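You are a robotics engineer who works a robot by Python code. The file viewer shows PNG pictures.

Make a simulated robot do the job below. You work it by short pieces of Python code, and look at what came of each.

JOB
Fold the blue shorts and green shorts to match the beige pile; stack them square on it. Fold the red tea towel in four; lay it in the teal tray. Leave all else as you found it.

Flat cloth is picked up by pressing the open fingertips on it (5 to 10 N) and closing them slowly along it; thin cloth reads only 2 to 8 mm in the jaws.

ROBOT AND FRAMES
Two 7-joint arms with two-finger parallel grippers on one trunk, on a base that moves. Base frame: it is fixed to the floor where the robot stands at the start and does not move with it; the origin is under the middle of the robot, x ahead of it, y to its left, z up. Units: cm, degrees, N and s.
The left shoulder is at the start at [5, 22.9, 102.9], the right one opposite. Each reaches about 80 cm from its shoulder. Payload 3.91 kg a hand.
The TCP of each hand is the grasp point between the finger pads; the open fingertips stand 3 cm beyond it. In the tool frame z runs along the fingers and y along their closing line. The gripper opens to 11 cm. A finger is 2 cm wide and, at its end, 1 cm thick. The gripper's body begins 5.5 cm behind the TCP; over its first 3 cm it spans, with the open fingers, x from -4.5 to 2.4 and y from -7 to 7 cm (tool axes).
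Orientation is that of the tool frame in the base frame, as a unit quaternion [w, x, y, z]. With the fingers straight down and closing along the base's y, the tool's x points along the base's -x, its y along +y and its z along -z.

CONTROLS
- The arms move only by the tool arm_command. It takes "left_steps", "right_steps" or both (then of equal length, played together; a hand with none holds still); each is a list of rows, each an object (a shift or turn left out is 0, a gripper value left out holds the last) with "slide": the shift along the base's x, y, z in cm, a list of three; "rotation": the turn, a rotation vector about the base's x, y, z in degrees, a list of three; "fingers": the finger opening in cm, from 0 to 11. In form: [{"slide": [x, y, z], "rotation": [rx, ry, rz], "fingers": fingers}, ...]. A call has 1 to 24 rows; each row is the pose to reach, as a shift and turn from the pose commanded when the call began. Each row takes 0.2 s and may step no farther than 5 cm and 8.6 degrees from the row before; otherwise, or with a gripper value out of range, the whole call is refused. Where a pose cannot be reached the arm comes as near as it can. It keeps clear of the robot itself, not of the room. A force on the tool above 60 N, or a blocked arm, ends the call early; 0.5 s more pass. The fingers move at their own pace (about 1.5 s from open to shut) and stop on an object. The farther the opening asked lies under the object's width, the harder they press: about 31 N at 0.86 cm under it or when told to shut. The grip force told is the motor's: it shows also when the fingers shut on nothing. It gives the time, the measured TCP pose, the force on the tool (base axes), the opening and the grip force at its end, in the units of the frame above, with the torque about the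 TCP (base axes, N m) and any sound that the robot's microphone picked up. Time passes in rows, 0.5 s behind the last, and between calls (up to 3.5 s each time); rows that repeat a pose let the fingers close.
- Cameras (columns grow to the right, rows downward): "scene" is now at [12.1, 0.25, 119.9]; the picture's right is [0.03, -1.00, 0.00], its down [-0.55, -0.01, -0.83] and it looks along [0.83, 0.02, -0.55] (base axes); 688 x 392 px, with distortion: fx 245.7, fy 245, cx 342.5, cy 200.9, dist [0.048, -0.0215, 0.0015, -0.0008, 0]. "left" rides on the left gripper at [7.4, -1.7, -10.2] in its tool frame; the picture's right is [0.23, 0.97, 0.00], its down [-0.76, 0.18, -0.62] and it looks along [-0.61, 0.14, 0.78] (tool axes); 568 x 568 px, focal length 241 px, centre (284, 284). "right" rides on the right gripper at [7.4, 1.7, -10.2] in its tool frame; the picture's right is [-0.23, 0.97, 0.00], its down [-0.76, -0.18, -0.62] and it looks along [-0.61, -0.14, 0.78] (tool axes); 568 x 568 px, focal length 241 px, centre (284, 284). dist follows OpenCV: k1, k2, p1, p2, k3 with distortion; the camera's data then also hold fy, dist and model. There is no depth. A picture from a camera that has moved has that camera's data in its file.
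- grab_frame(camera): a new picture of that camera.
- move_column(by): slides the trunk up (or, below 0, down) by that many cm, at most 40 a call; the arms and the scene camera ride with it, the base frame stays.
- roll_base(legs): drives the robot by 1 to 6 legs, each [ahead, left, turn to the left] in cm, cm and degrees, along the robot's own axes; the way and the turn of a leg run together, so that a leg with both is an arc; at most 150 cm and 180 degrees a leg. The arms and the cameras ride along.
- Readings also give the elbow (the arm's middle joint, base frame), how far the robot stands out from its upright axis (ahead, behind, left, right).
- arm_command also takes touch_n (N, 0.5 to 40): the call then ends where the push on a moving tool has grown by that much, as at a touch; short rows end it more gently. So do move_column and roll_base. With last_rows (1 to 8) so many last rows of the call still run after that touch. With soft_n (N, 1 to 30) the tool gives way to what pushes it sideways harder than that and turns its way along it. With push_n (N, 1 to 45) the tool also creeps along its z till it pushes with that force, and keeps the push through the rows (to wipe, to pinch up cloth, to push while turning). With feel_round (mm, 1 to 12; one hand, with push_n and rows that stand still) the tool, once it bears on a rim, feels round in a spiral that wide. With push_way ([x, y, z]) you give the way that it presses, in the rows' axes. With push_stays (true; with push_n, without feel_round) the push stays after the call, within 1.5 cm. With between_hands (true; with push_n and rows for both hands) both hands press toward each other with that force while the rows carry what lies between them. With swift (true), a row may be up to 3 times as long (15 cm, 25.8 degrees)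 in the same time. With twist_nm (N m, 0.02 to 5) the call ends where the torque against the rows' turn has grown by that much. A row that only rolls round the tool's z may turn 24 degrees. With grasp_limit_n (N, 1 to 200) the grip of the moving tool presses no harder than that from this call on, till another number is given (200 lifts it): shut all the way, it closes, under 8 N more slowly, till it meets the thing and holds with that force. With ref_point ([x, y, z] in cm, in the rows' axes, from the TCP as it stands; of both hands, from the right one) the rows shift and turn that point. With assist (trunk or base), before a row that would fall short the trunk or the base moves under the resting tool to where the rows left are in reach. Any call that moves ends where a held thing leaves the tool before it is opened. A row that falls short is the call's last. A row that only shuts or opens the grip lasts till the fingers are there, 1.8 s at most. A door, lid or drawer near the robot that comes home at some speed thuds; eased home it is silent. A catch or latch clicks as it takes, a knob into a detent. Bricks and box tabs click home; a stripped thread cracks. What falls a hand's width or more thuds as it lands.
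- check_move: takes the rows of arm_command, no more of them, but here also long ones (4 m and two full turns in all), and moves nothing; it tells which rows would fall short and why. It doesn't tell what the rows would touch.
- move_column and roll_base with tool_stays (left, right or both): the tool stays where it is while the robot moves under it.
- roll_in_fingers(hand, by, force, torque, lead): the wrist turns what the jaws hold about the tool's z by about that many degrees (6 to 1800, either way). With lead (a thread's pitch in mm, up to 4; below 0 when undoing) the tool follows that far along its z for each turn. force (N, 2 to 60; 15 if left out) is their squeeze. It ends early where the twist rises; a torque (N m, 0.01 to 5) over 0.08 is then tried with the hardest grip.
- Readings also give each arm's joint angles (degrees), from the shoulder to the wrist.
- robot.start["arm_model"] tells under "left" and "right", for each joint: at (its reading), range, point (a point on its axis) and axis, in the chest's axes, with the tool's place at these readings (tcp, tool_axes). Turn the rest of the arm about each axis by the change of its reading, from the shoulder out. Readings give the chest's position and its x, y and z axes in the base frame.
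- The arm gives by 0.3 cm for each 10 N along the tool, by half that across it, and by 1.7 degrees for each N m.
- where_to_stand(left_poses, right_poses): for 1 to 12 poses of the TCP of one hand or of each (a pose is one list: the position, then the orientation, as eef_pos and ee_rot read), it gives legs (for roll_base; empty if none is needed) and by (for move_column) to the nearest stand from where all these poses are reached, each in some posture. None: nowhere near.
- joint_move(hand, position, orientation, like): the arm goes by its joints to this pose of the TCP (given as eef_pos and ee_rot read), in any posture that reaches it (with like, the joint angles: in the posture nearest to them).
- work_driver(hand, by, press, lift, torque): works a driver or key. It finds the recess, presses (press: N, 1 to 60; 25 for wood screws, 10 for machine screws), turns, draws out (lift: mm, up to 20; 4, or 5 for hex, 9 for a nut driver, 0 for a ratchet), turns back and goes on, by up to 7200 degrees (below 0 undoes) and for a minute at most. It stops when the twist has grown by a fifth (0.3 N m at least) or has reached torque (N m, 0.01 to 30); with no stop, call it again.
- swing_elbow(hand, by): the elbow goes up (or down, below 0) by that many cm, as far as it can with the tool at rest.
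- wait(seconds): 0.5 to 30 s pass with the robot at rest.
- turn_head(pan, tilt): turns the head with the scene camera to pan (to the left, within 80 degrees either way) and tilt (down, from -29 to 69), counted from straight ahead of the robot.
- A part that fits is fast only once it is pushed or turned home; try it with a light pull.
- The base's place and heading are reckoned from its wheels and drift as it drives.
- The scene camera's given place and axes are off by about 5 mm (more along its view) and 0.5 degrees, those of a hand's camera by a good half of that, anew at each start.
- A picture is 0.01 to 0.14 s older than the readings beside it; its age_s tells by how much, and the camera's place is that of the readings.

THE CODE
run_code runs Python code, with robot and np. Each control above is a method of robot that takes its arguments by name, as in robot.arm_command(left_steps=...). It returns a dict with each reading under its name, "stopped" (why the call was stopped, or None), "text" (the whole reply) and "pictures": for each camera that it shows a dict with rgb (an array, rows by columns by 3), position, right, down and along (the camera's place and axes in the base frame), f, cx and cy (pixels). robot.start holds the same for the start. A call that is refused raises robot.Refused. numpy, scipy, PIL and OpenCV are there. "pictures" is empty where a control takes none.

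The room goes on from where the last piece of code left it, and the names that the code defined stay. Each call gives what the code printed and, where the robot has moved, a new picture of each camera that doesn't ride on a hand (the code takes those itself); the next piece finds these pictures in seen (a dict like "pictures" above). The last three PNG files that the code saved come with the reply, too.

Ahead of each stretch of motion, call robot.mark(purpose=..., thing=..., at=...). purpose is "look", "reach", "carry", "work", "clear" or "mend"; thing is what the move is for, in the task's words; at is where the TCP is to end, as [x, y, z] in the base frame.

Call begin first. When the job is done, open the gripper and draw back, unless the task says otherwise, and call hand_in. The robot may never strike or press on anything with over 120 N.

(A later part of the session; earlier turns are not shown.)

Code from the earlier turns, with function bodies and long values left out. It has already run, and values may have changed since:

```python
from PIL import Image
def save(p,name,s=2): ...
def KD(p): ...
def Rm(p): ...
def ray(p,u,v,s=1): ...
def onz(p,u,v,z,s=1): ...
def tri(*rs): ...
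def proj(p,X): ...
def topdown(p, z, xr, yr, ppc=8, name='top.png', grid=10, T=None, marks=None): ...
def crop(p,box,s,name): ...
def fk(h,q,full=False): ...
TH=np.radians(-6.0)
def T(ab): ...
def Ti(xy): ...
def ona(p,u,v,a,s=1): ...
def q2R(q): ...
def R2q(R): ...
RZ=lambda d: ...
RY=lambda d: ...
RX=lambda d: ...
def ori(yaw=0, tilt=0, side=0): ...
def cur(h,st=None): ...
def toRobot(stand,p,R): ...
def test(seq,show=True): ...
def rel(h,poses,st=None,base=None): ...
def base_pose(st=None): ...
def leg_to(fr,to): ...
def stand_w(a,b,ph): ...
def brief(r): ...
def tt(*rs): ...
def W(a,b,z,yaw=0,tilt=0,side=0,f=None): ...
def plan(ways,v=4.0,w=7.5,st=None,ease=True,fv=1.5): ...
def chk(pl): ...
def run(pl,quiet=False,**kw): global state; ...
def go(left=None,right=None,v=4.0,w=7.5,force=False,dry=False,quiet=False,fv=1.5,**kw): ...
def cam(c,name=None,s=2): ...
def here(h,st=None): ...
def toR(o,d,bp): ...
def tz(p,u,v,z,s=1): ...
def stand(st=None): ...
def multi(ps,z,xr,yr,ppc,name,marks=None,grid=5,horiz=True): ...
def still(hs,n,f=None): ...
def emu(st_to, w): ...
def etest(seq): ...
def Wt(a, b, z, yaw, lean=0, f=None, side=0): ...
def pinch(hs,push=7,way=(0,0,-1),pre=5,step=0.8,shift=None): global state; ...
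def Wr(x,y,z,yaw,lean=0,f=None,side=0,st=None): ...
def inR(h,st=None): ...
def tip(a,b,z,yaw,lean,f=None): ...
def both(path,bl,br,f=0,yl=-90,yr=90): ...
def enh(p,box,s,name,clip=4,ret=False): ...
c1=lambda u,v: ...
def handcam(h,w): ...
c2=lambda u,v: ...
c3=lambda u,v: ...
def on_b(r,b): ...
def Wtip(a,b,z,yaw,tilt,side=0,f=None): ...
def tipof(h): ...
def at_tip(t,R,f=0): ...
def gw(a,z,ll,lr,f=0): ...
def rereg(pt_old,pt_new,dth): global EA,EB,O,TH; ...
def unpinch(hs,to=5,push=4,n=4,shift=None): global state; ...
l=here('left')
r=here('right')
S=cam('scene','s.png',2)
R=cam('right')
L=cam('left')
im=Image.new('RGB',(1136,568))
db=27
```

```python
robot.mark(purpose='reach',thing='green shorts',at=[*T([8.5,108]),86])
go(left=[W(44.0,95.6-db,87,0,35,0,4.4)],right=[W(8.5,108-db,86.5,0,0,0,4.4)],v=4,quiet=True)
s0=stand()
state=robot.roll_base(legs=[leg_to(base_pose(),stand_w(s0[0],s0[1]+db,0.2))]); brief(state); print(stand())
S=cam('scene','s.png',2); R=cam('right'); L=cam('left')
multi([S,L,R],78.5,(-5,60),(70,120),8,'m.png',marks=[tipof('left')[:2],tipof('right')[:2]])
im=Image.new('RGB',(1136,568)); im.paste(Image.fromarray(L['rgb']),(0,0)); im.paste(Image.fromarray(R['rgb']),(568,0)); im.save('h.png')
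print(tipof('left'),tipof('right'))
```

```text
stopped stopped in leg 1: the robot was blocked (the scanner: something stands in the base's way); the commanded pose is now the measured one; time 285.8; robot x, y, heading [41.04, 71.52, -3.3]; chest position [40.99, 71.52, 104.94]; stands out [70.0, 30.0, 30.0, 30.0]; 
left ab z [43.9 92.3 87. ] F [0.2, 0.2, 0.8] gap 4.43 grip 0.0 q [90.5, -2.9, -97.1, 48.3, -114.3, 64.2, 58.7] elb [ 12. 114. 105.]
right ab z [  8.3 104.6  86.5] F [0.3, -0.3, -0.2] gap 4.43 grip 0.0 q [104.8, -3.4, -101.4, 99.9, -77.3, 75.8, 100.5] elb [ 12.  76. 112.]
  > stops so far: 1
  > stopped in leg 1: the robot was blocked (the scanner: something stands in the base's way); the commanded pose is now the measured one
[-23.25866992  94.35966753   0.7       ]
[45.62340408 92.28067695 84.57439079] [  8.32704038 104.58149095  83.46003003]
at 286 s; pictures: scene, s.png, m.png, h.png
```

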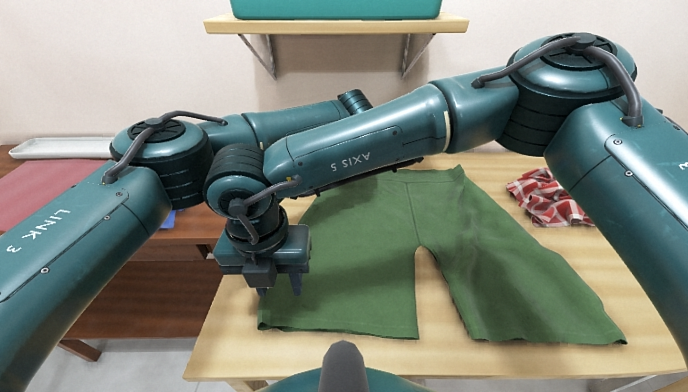

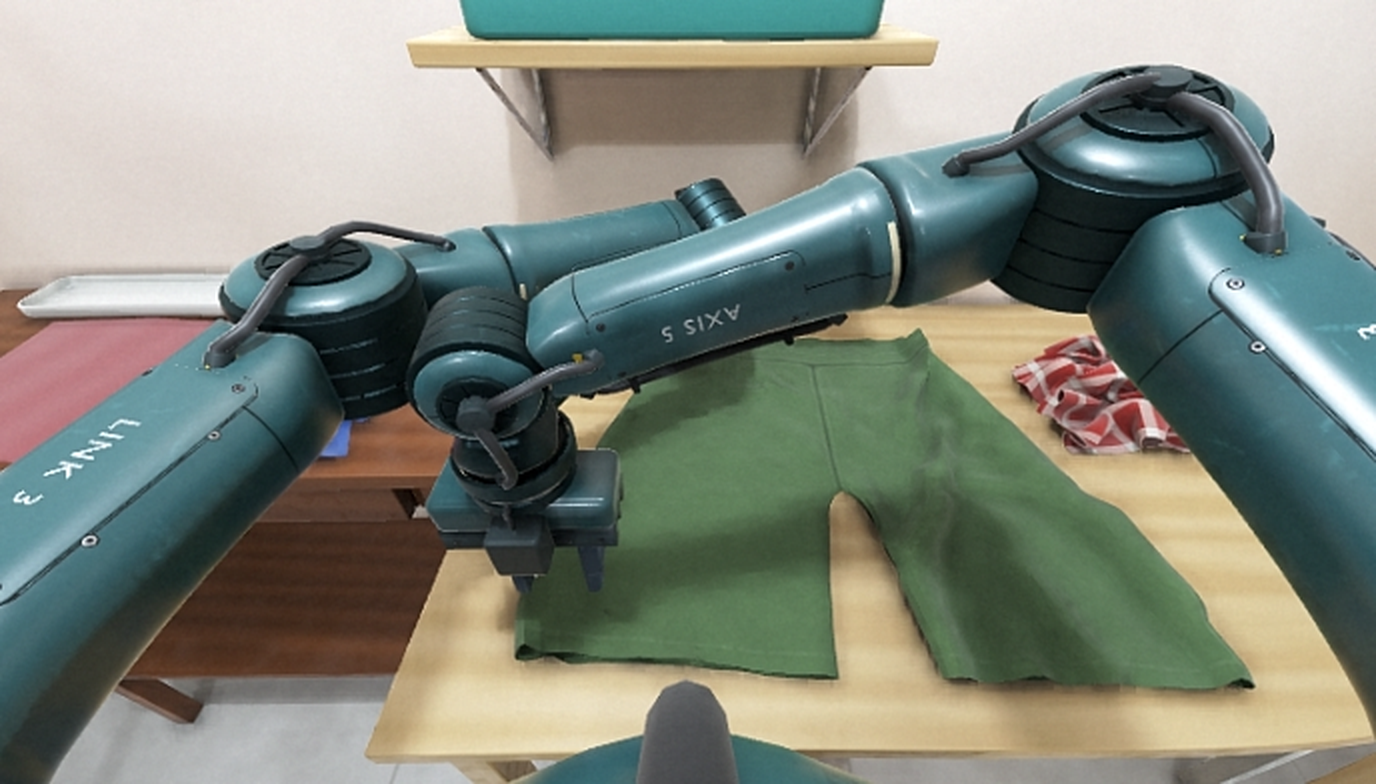

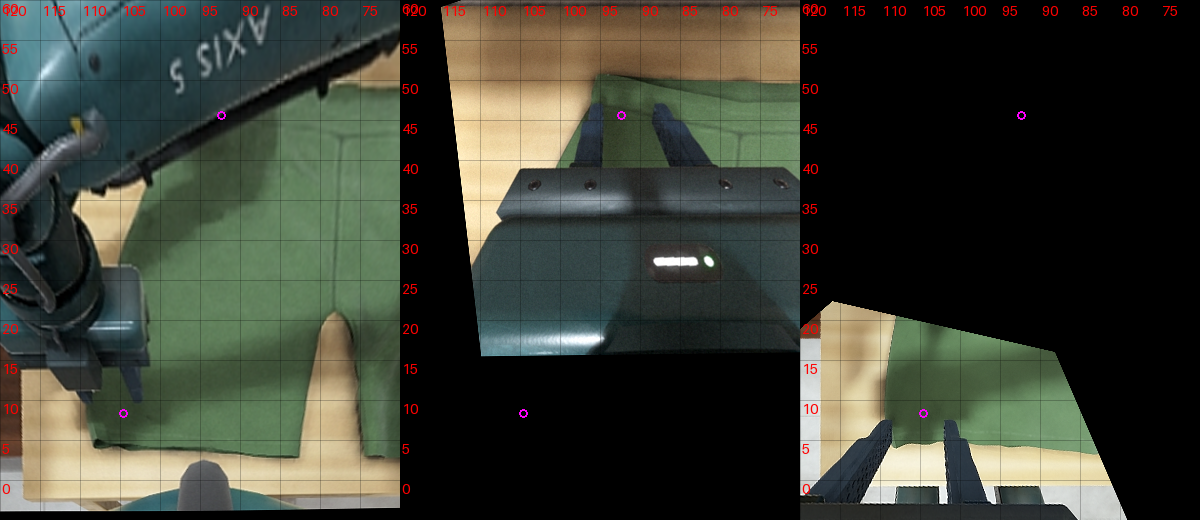

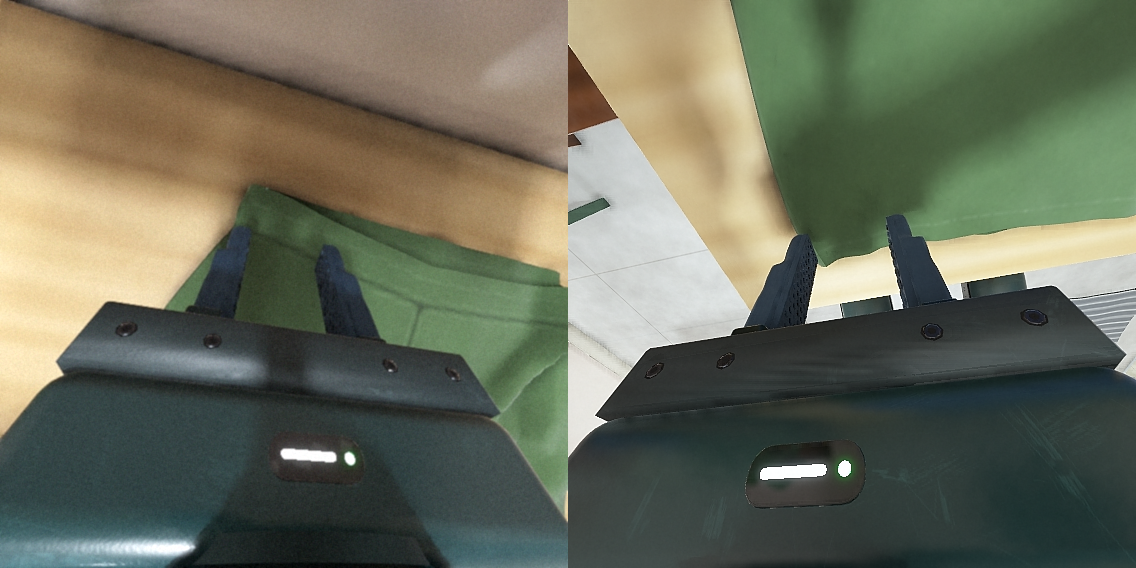

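```python
robot.mark(purpose='reach',thing='green shorts',at=[*T([8.5,107.9]),81])
go(left=[W(44.6,95.5,84,0,35,0,4.4),W(44.6,95.5,81.7,0,35,0,4.4)],right=[W(8.5,107.9,84.2,0,0,0,4.4),W(8.5,107.9,81.7,0,0,0,4.4)],v=2.5)
state=robot.arm_command(**still(['left','right'],6),push_n=7,push_way=[0,0,-1]); brief(state)
L=cam('left'); R=cam('right')
im=Image.new('RGB',(1136,568)); im.paste(Image.fromarray(L['rgb']),(0,0)); im.paste(Image.fromarray(R['rgb']),(568,0)); im.save('h.png')
```

```text
stopped None; time 287.0; robot x, y, heading [41.04, 71.52, -3.3]; chest position [40.98, 71.52, 104.94]; stands out [70.0, 30.0, 30.0, 30.0]; 
left ab z [44.5 95.5 81.7] F [0.2, 0.2, 1.1] gap 4.43 grip 0.0 q [85.7, 1.0, -99.2, 49.5, -117.2, 58.8, 59.2] elb [ 12. 116. 102.]
right ab z [  8.5 107.9  81.7] F [0.3, 0.0, -0.1] gap 4.43 grip 0.0 q [99.6, -10.6, -105.8, 91.9, -80.7, 72.6, 100.4] elb [ 12.  79. 109.]
  > left joints allow a turn about the tool's z of: [230.0, -110.0]
  > right joints allow a turn about the tool's z of: [70.0, -270.0]
  > stops so far: 1
stopped None; time 288.4; robot x, y, heading [41.04, 71.52, -3.3]; chest position [40.94, 71.51, 104.95]; stands out [70.0, 30.0, 30.0, 30.0]; 
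left ab z [44.5 95.5 81. ] F [0.4, 0.9, 4.0] gap 4.4 grip 0.1 q [84.9, 0.8, -99.6, 49.1, -117.7, 58.0, 59.5] elb [ 12. 116. 102.]
right ab z [  8.5 107.9  81. ] F [1.0, -0.6, 7.0] gap 4.46 grip 0.4 q [98.9, -11.0, -106.5, 91.4, -81.3, 72.2, 100.4] elb [ 12.  80. 109.]
  > left joints allow a turn about the tool's z of: [230.0, -110.0]
  > right joints allow a turn about the tool's z of: [70.0, -270.0]
  > stops so far: 1
at 288 s; pictures: scene, h.png
```

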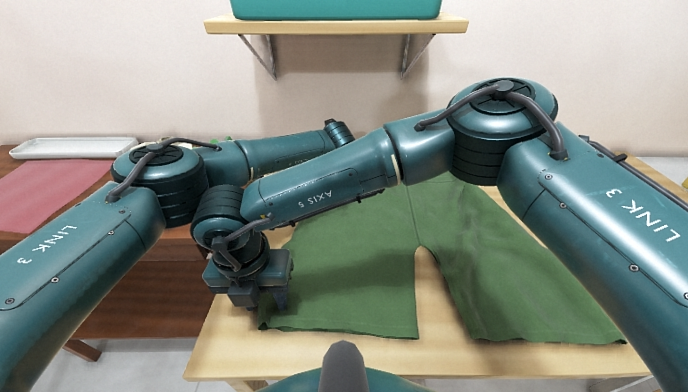

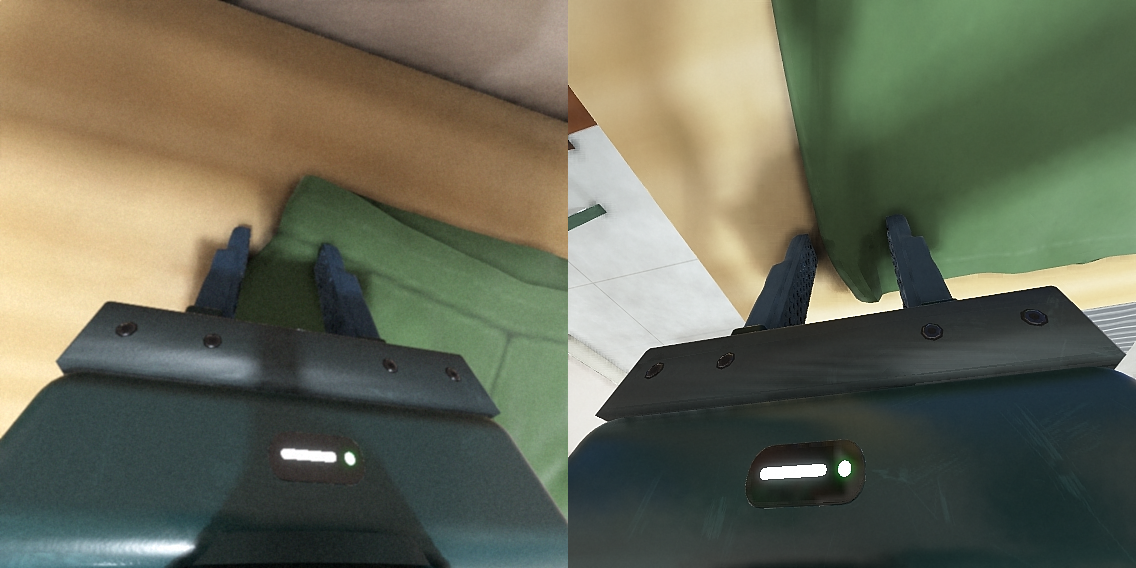

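```python
pinch(['left','right'],push=7,pre=0,step=1.0,shift={'left':(0,-1.7),'right':(0,-1.7)})
L=cam('left'); R=cam('right')
im=Image.new('RGB',(1136,568)); im.paste(Image.fromarray(L['rgb']),(0,0)); im.paste(Image.fromarray(R['rgb']),(568,0)); im.save('h.png')
print(tipof('left'),tipof('right'))
```

```text
stopped None; time 290.3; robot x, y, heading [41.04, 71.52, -3.3]; chest position [40.93, 71.54, 104.95]; stands out [70.0, 30.0, 30.0, 30.0]; 
left ab z [44.5 93.8 81. ] F [-0.6, 1.6, 8.1] gap 0.34 grip 30.5 q [84.6, -2.3, -99.3, 45.6, -117.5, 57.9, 58.9] elb [ 12. 114. 102.]
right ab z [  8.6 106.2  81.1] F [2.9, 0.1, 8.7] gap 0.31 grip 22.8 q [99.5, -7.6, -106.8, 95.5, -82.2, 71.1, 101.1] elb [ 12.  78. 109.]
  > left joints allow a turn about the tool's z of: [230.0, -110.0]
  > right joints allow a turn about the tool's z of: [70.0, -270.0]
  > stops so far: 1
[46.26785364 93.81965508 78.51207906] [  8.57692616 106.2667574   78.13010807]
at 290 s; pictures: scene, h.png
```

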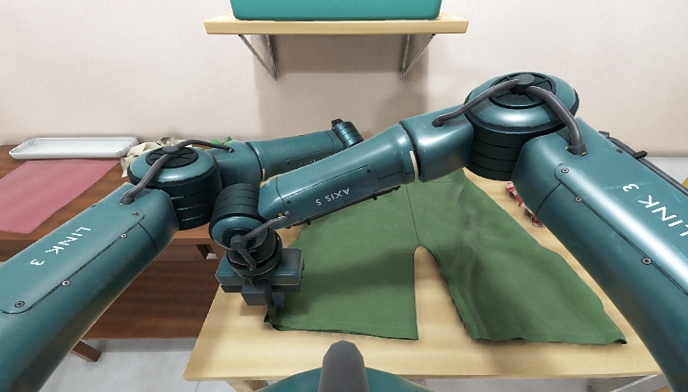

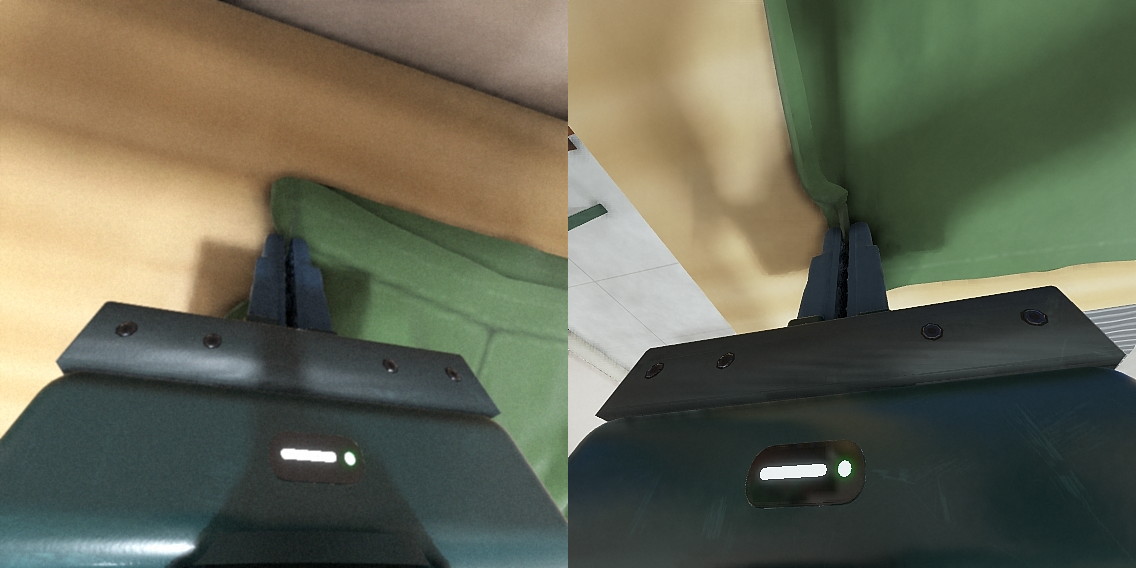

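```python
robot.mark(purpose='work',thing='green shorts',at=[*T([8.2,94]),95.5])
go(left=[W(44.5,93,84,0,37,0,0),W(44.3,89.5,87.8,0,42,0,0)],right=[W(8.4,104.5,87.5,0,0,0,0),W(8.0,94,95.5,0,0,0,0)],v=2.8)
S=cam('scene','s.png',2); L=cam('left'); R=cam('right')
im=Image.new('RGB',(1136,568)); im.paste(Image.fromarray(L['rgb']),(0,0)); im.paste(Image.fromarray(R['rgb']),(568,0)); im.save('h.png')
print(tipof('left'),tipof('right'))
```

```text
stopped None; time 292.7; robot x, y, heading [41.04, 71.52, -3.3]; chest position [41.0, 71.52, 104.96]; stands out [70.0, 30.0, 30.0, 36.0]; 
left ab z [44.3 89.5 87.4] F [-0.5, 0.8, 0.9] gap 0.34 grip 30.8 q [90.3, -6.6, -99.2, 47.4, -121.1, 61.3, 65.0] elb [ 12. 112. 105.]
right ab z [ 7.9 93.9 95.1] F [1.1, -0.3, -0.4] gap 0.28 grip 31.6 q [112.9, 17.9, -93.6, 116.0, -68.4, 84.2, 96.8] elb [ 10.  64. 117.]
  > left joints allow a turn about the tool's z of: [240.0, -120.0]
  > right joints allow a turn about the tool's z of: [120.0, -270.0]
  > stops so far: 1
[46.29484514 89.52523066 85.2145837 ] [ 7.9191052  93.92008488 92.09015011]
at 293 s; pictures: scene, s.png, h.png
```

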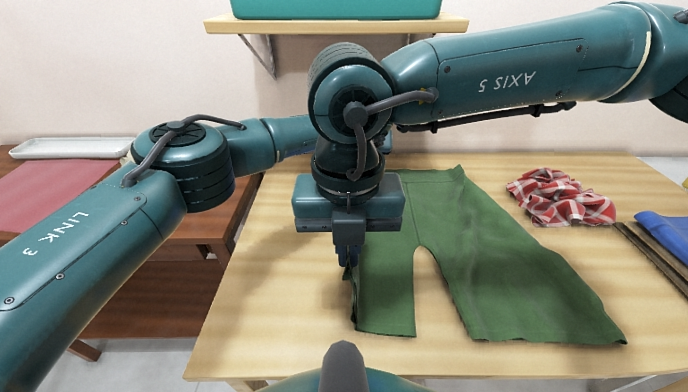

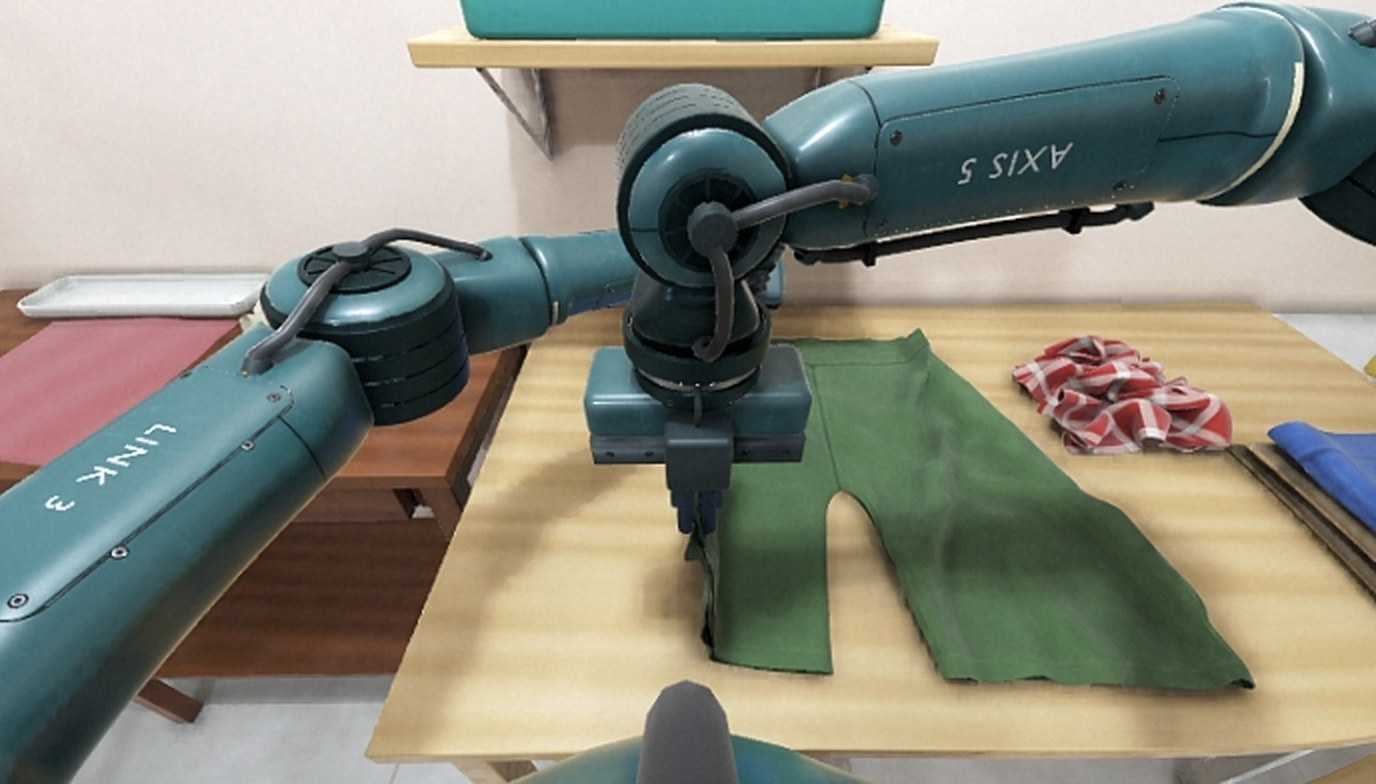

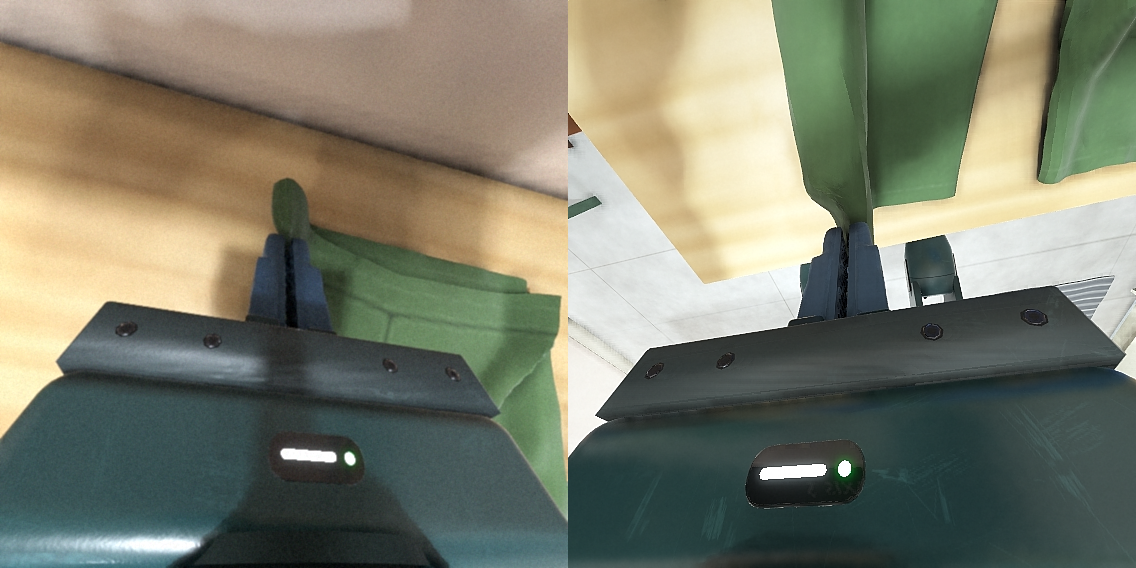

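```python
robot.mark(purpose='work',thing='green shorts',at=[*T([7.9,69]),95.1])
s0=stand()
state=robot.roll_base(legs=[leg_to(base_pose(),stand_w(s0[0]-0.8,s0[1]-24.5,0.0))]); brief(state); print(stand())
S=cam('scene','s.png',2); L=cam('left'); R=cam('right')
im=Image.new('RGB',(1136,568)); im.paste(Image.fromarray(L['rgb']),(0,0)); im.paste(Image.fromarray(R['rgb']),(568,0)); im.save('h.png')
multi([S,L,R],78.5,(-5,60),(40,95),8,'m.png',marks=[tipof('left')[:2],tipof('right')[:2]])
print(tipof('left'),tipof('right'))
```

```text
stopped None; time 296.2; robot x, y, heading [38.39, 47.55, -4.1]; chest position [38.56, 47.37, 104.97]; stands out [70.0, 30.0, 30.0, 36.0]; 
left ab z [43.5 64.9 87.5] F [-0.5, 0.7, 1.0] gap 0.34 grip 30.6 q [90.3, -6.7, -99.2, 47.1, -121.0, 61.3, 64.8] elb [ 11.  88. 105.]
right ab z [ 7.2 69.5 95. ] F [1.0, -0.3, -0.5] gap 0.28 grip 31.1 q [112.9, 17.8, -93.6, 116.0, -68.4, 84.2, 96.9] elb [  9.  40. 117.]
  > stops so far: 1
[-24.23015198  70.26320259  -0.1       ]
[45.52861033 64.85207928 85.23087521] [ 7.16080564 69.49775616 92.03015008]
at 296 s; pictures: scene, s.png, h.png, m.png
```

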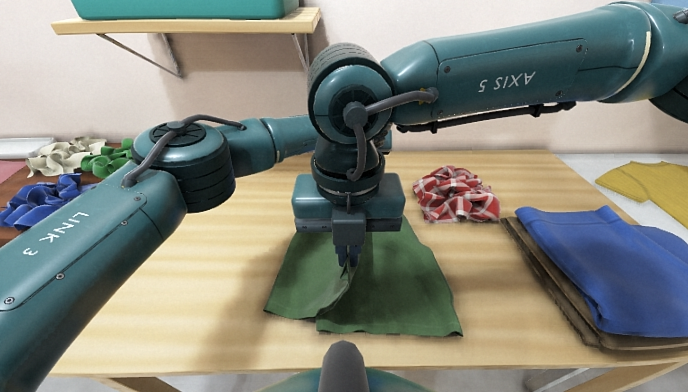

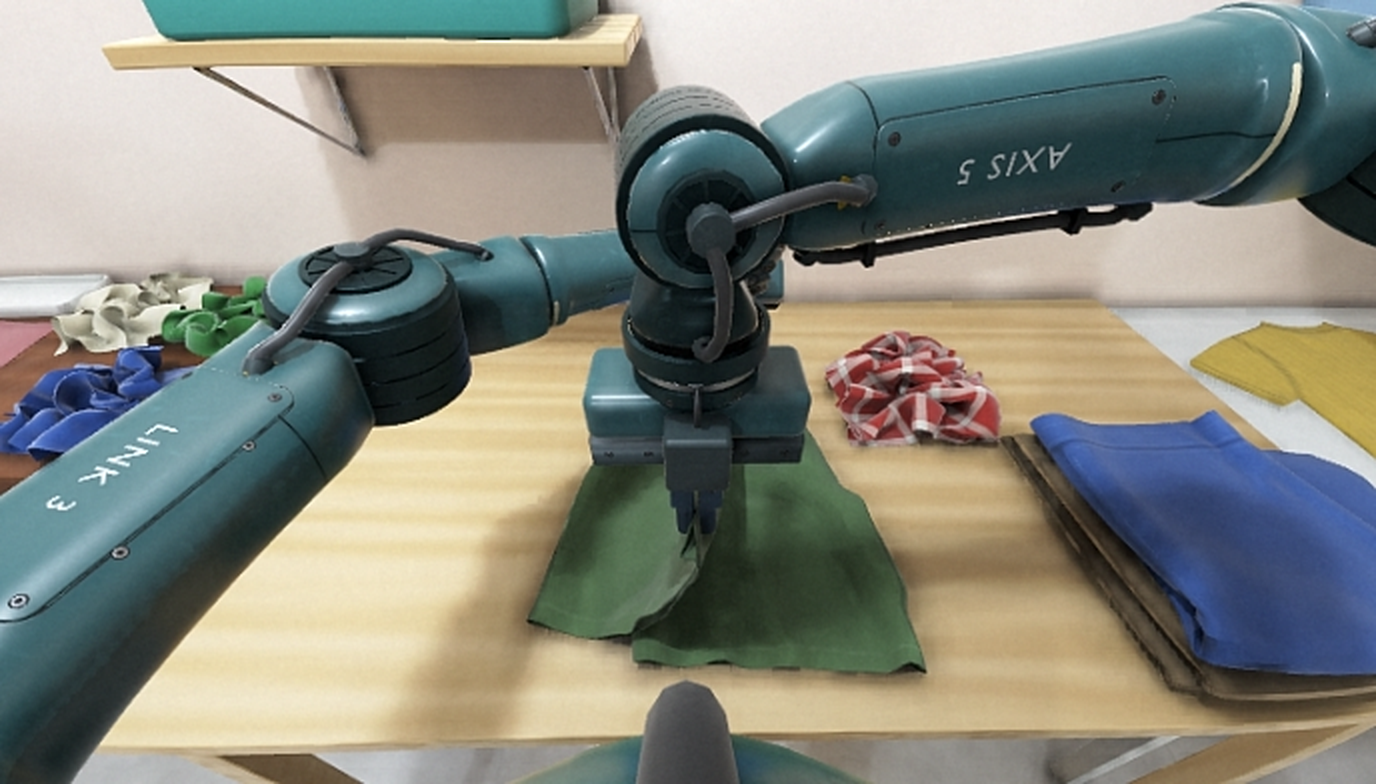

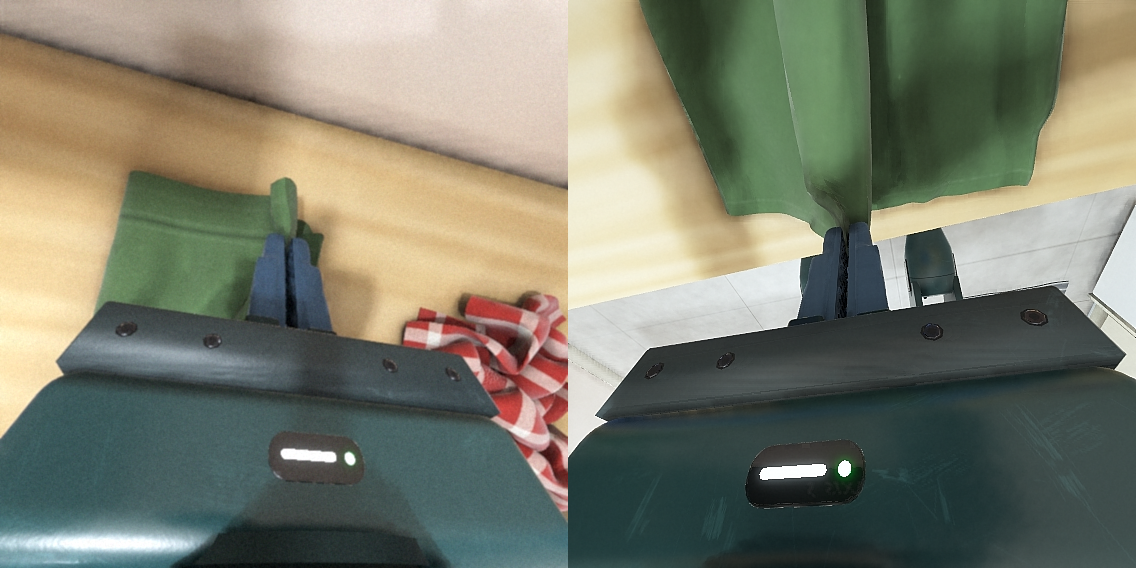

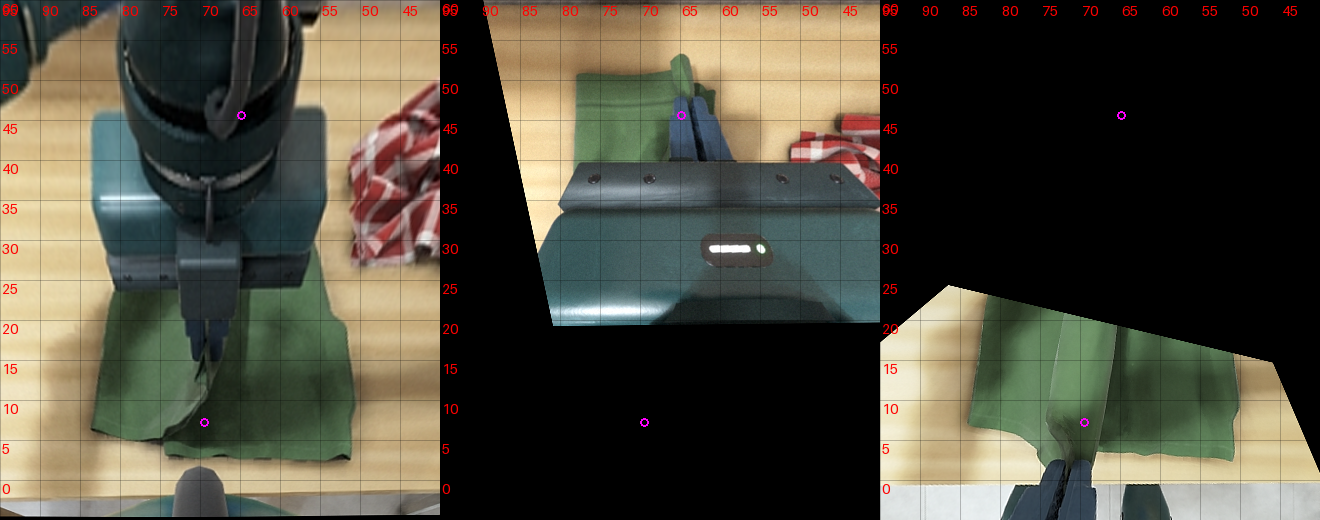

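```python
robot.mark(purpose='work',thing='green shorts',at=[*T([6,52]),82.4])
pl=[Wtip(45.2,64,84.3,0,42,5,0),Wtip(44.7,62.8,82.5,0,40,14,0),Wtip(44.4,62.1,79.9,0,38,24,0)]
pr=[Wtip(6.6,61.5,89.5,0,0,10,0),Wtip(6.0,55.3,84.5,0,0,22,0),Wtip(6.0,52.8,79.7,0,0,33,0)]
go(left=pl,right=pr,v=2.6)
S=cam('scene','s.png',2); L=cam('left'); R=cam('right')
im=Image.new('RGB',(1136,568)); im.paste(Image.fromarray(L['rgb']),(0,0)); im.paste(Image.fromarray(R['rgb']),(568,0)); im.save('h.png')
multi([S,L,R],79,(-5,60),(40,95),8,'m.png',marks=[tipof('left')[:2],tipof('right')[:2]])
print(tipof('left'),tipof('right'))
```

```text
CHECK 11 left hand would fall short: row 9, 10, 11 (row 9: joint 2 at its end (1 is at the shoulder); short by 1.0 cm and 4.0 degrees; no clear posture reaches the last pose from here; it does with the base 10.0 cm ahead and 0.0 to the left; it does with the tool turned by [-18.0, -13.0, -21.0] degrees about the base axes; with assist the robot looks for a place from which the rows are in reach)
Traceback (most recent call last):
  File "code96", line 4, in <module>
    go(left=pl,right=pr,v=2.6)
    ~~^^^^^^^^^^^^^^^^^^^^^^^^
  File "code11", line 57, in go
    if not force: raise RuntimeError('not in reach')
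                  ^^^^^^^^^^^^^^^^^^^^^^^^^^^^^^^^^^
RuntimeError: not in reach
at 296 s; pictures: scene
```

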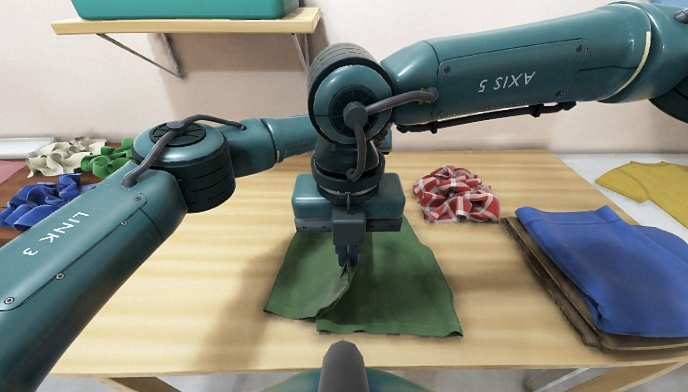

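```python
for tilt,side in [(45,22),(45,18),(42,16),(45,14),(42,12),(40,10)]:
    pl=[Wtip(45.2,64,84.3,0,42,side*0.2,0),Wtip(44.7,62.8,82.5,0,tilt,side*0.6,0),Wtip(44.4,62.1,79.9,0,tilt,side,0)]
    print(tilt,side,chk(plan({'left':pl,'right':pr},2.6,7.5))[:110])
```

```text
45 22 left hand would fall short: row 10, 11 (row 10: joint 2 at its end (1 is at the shoulder); short by 0.9 cm and
45 18 left hand would fall short: row 11 (row 11: joint 2 at its end (1 is at the shoulder); short by 0.4 cm and 1.0
42 16 left hand would fall short: row 11 (row 11: joint 2 at its end (1 is at the shoulder); short by 0.7 cm and 1.0
45 14 every row is in reach
42 12 every row is in reach
40 10 every row is in reach
at 296 s; pictures: scene
```

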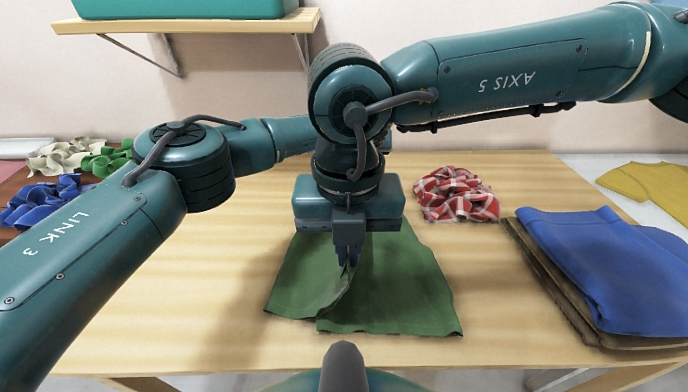

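```python
tilt,side=42,12
pl=[Wtip(45.2,64,84.3,0,42,side*0.2,0),Wtip(44.7,62.8,82.5,0,tilt,side*0.6,0),Wtip(44.4,62.1,79.9,0,tilt,side,0)]
go(left=pl,right=pr,v=2.6)
S=cam('scene','s.png',2); L=cam('left'); R=cam('right')
im=Image.new('RGB',(1136,568)); im.paste(Image.fromarray(L['rgb']),(0,0)); im.paste(Image.fromarray(R['rgb']),(568,0)); im.save('h.png')
multi([S,L,R],79,(-5,60),(40,95),8,'m.png',marks=[tipof('left')[:2],tipof('right')[:2]])
print(tipof('left'),tipof('right'))
```

```text
stopped None; time 299.0; robot x, y, heading [38.39, 47.52, -4.1]; chest position [38.55, 47.33, 104.98]; stands out [69.0, 30.0, 30.0, 59.0]; 
left ab z [42.3 61.6 82.2] F [-0.3, 0.0, 2.3] gap 0.34 grip 31.1 q [83.5, -22.9, -105.3, 25.7, -124.2, 62.7, 58.7] elb [  8.  79. 101.]
right ab z [ 6.  51.1 82.2] F [1.8, 0.4, 0.5] gap 0.28 grip 30.9 q [85.5, 79.9, -101.5, 135.8, -80.6, 52.9, 48.5] elb [-12.  17. 104.]
  > left joints allow a turn about the tool's z of: [230.0, -120.0]
  > right joints allow a turn about the tool's z of: [120.0, -220.0]
  > stops so far: 1
[44.35464774 62.06067619 79.99097167] [ 5.99510266 52.70959791 79.69465959]
at 300 s; pictures: scene, s.png, h.png, m.png
```

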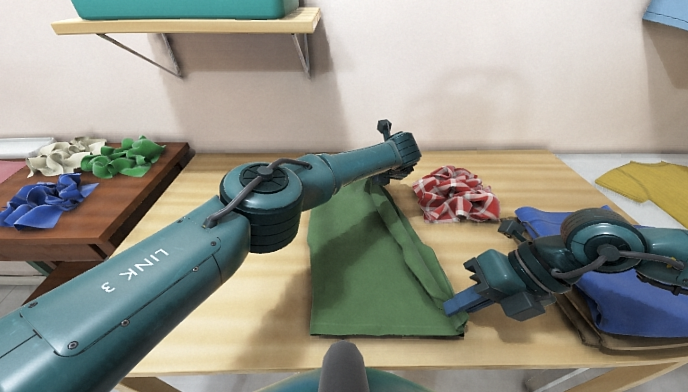

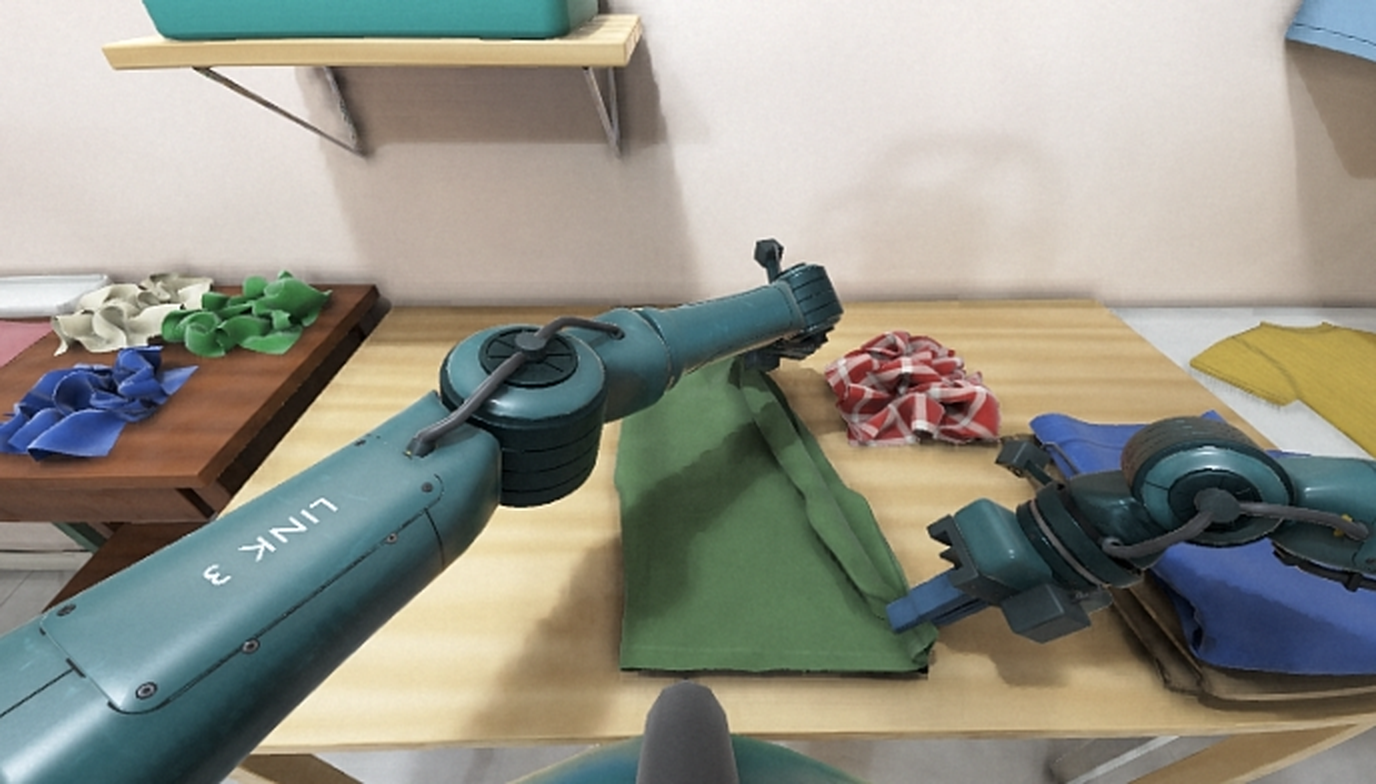

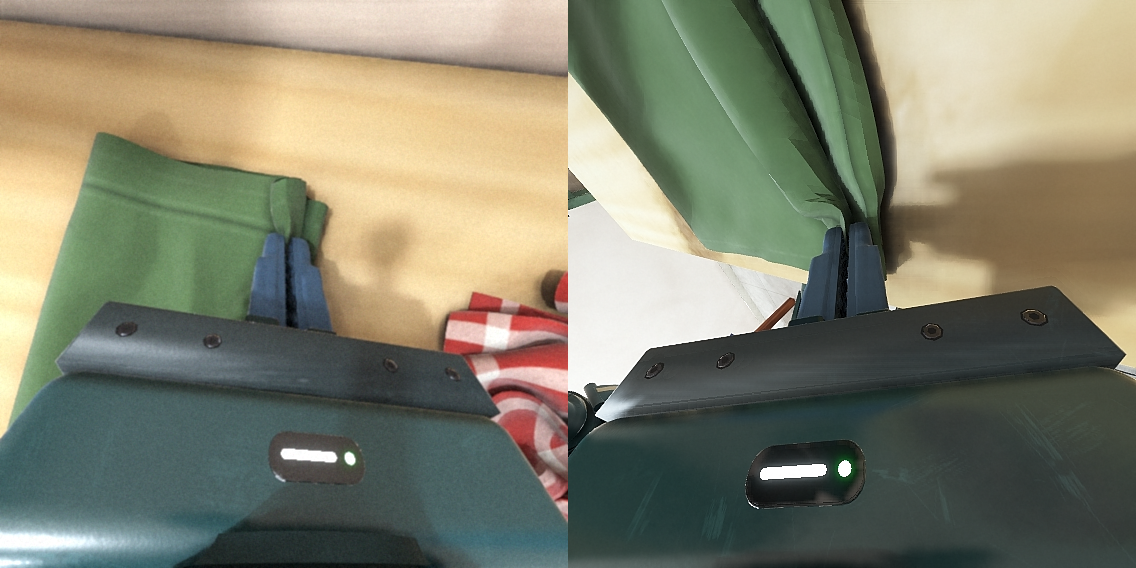

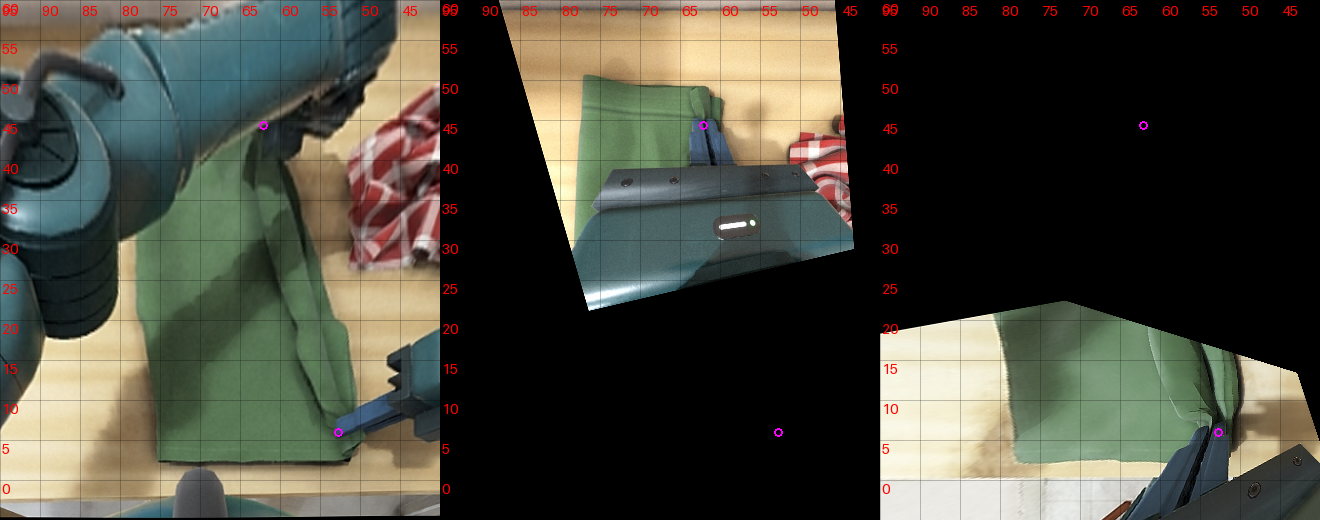

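```python
robot.mark(purpose='clear',thing='green shorts',at=[*T([8,50]),88])
go(left=[Wtip(44.4,62.1,80.2,0,42,12,3)],right=[Wtip(6.0,52.5,80.2,0,0,33,3)],fv=0.8,quiet=True)
go(left=[Wtip(44.0,61.6,82.5,0,42,9,3.5),Wtip(42,63,86,0,40,3,4)],right=[Wtip(6.0,50.3,82.5,0,0,30,3.5),Wtip(7,50.5,86,5,0,20,4.5)],v=2.5,quiet=True)
robot.mark(purpose='reach',thing='green shorts',at=[*T([23,65]),87])
pl=[W(36,76,90,-35,25,0,5),Wt(25,88,88,-90,0,6)]
pr=[W(14,55,90,45,0,8,8),Wt(23,65,87,100,0,10.8)]
go(left=pl,right=pr,v=4)
S=cam('scene','s.png',2); L=cam('left'); R=cam('right')
im=Image.new('RGB',(1136,568)); im.paste(Image.fromarray(L['rgb']),(0,0)); im.paste(Image.fromarray(R['rgb']),(568,0)); im.save('h.png')
multi([S,L,R],79,(-5,60),(40,95),8,'m.png',marks=[tipof('left')[:2],tipof('right')[:2]])
```

```text
stopped None; time 307.0; robot x, y, heading [38.38, 47.52, -4.1]; chest position [38.51, 47.3, 104.96]; stands out [55.0, 30.0, 47.0, 38.0]; 
left ab z [25.  88.  87.9] F [0.2, 0.3, 0.7] gap 5.92 grip 0.1 q [95.9, 39.3, -94.7, 94.2, -85.8, 88.9, -35.8] elb [  6. 111. 107.]
right ab z [23.1 65.  87. ] F [0.8, -0.1, -0.1] gap 10.63 grip 0.1 q [96.0, 21.2, -96.0, 90.5, -84.5, 86.5, -31.1] elb [ 11.  38. 108.]
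  > left joints allow a turn about the tool's z of: [130.0, -210.0]
  > right joints allow a turn about the tool's z of: [200.0, -140.0]
  > stops so far: 1
at 307 s; pictures: scene, s.png, h.png, m.png
```

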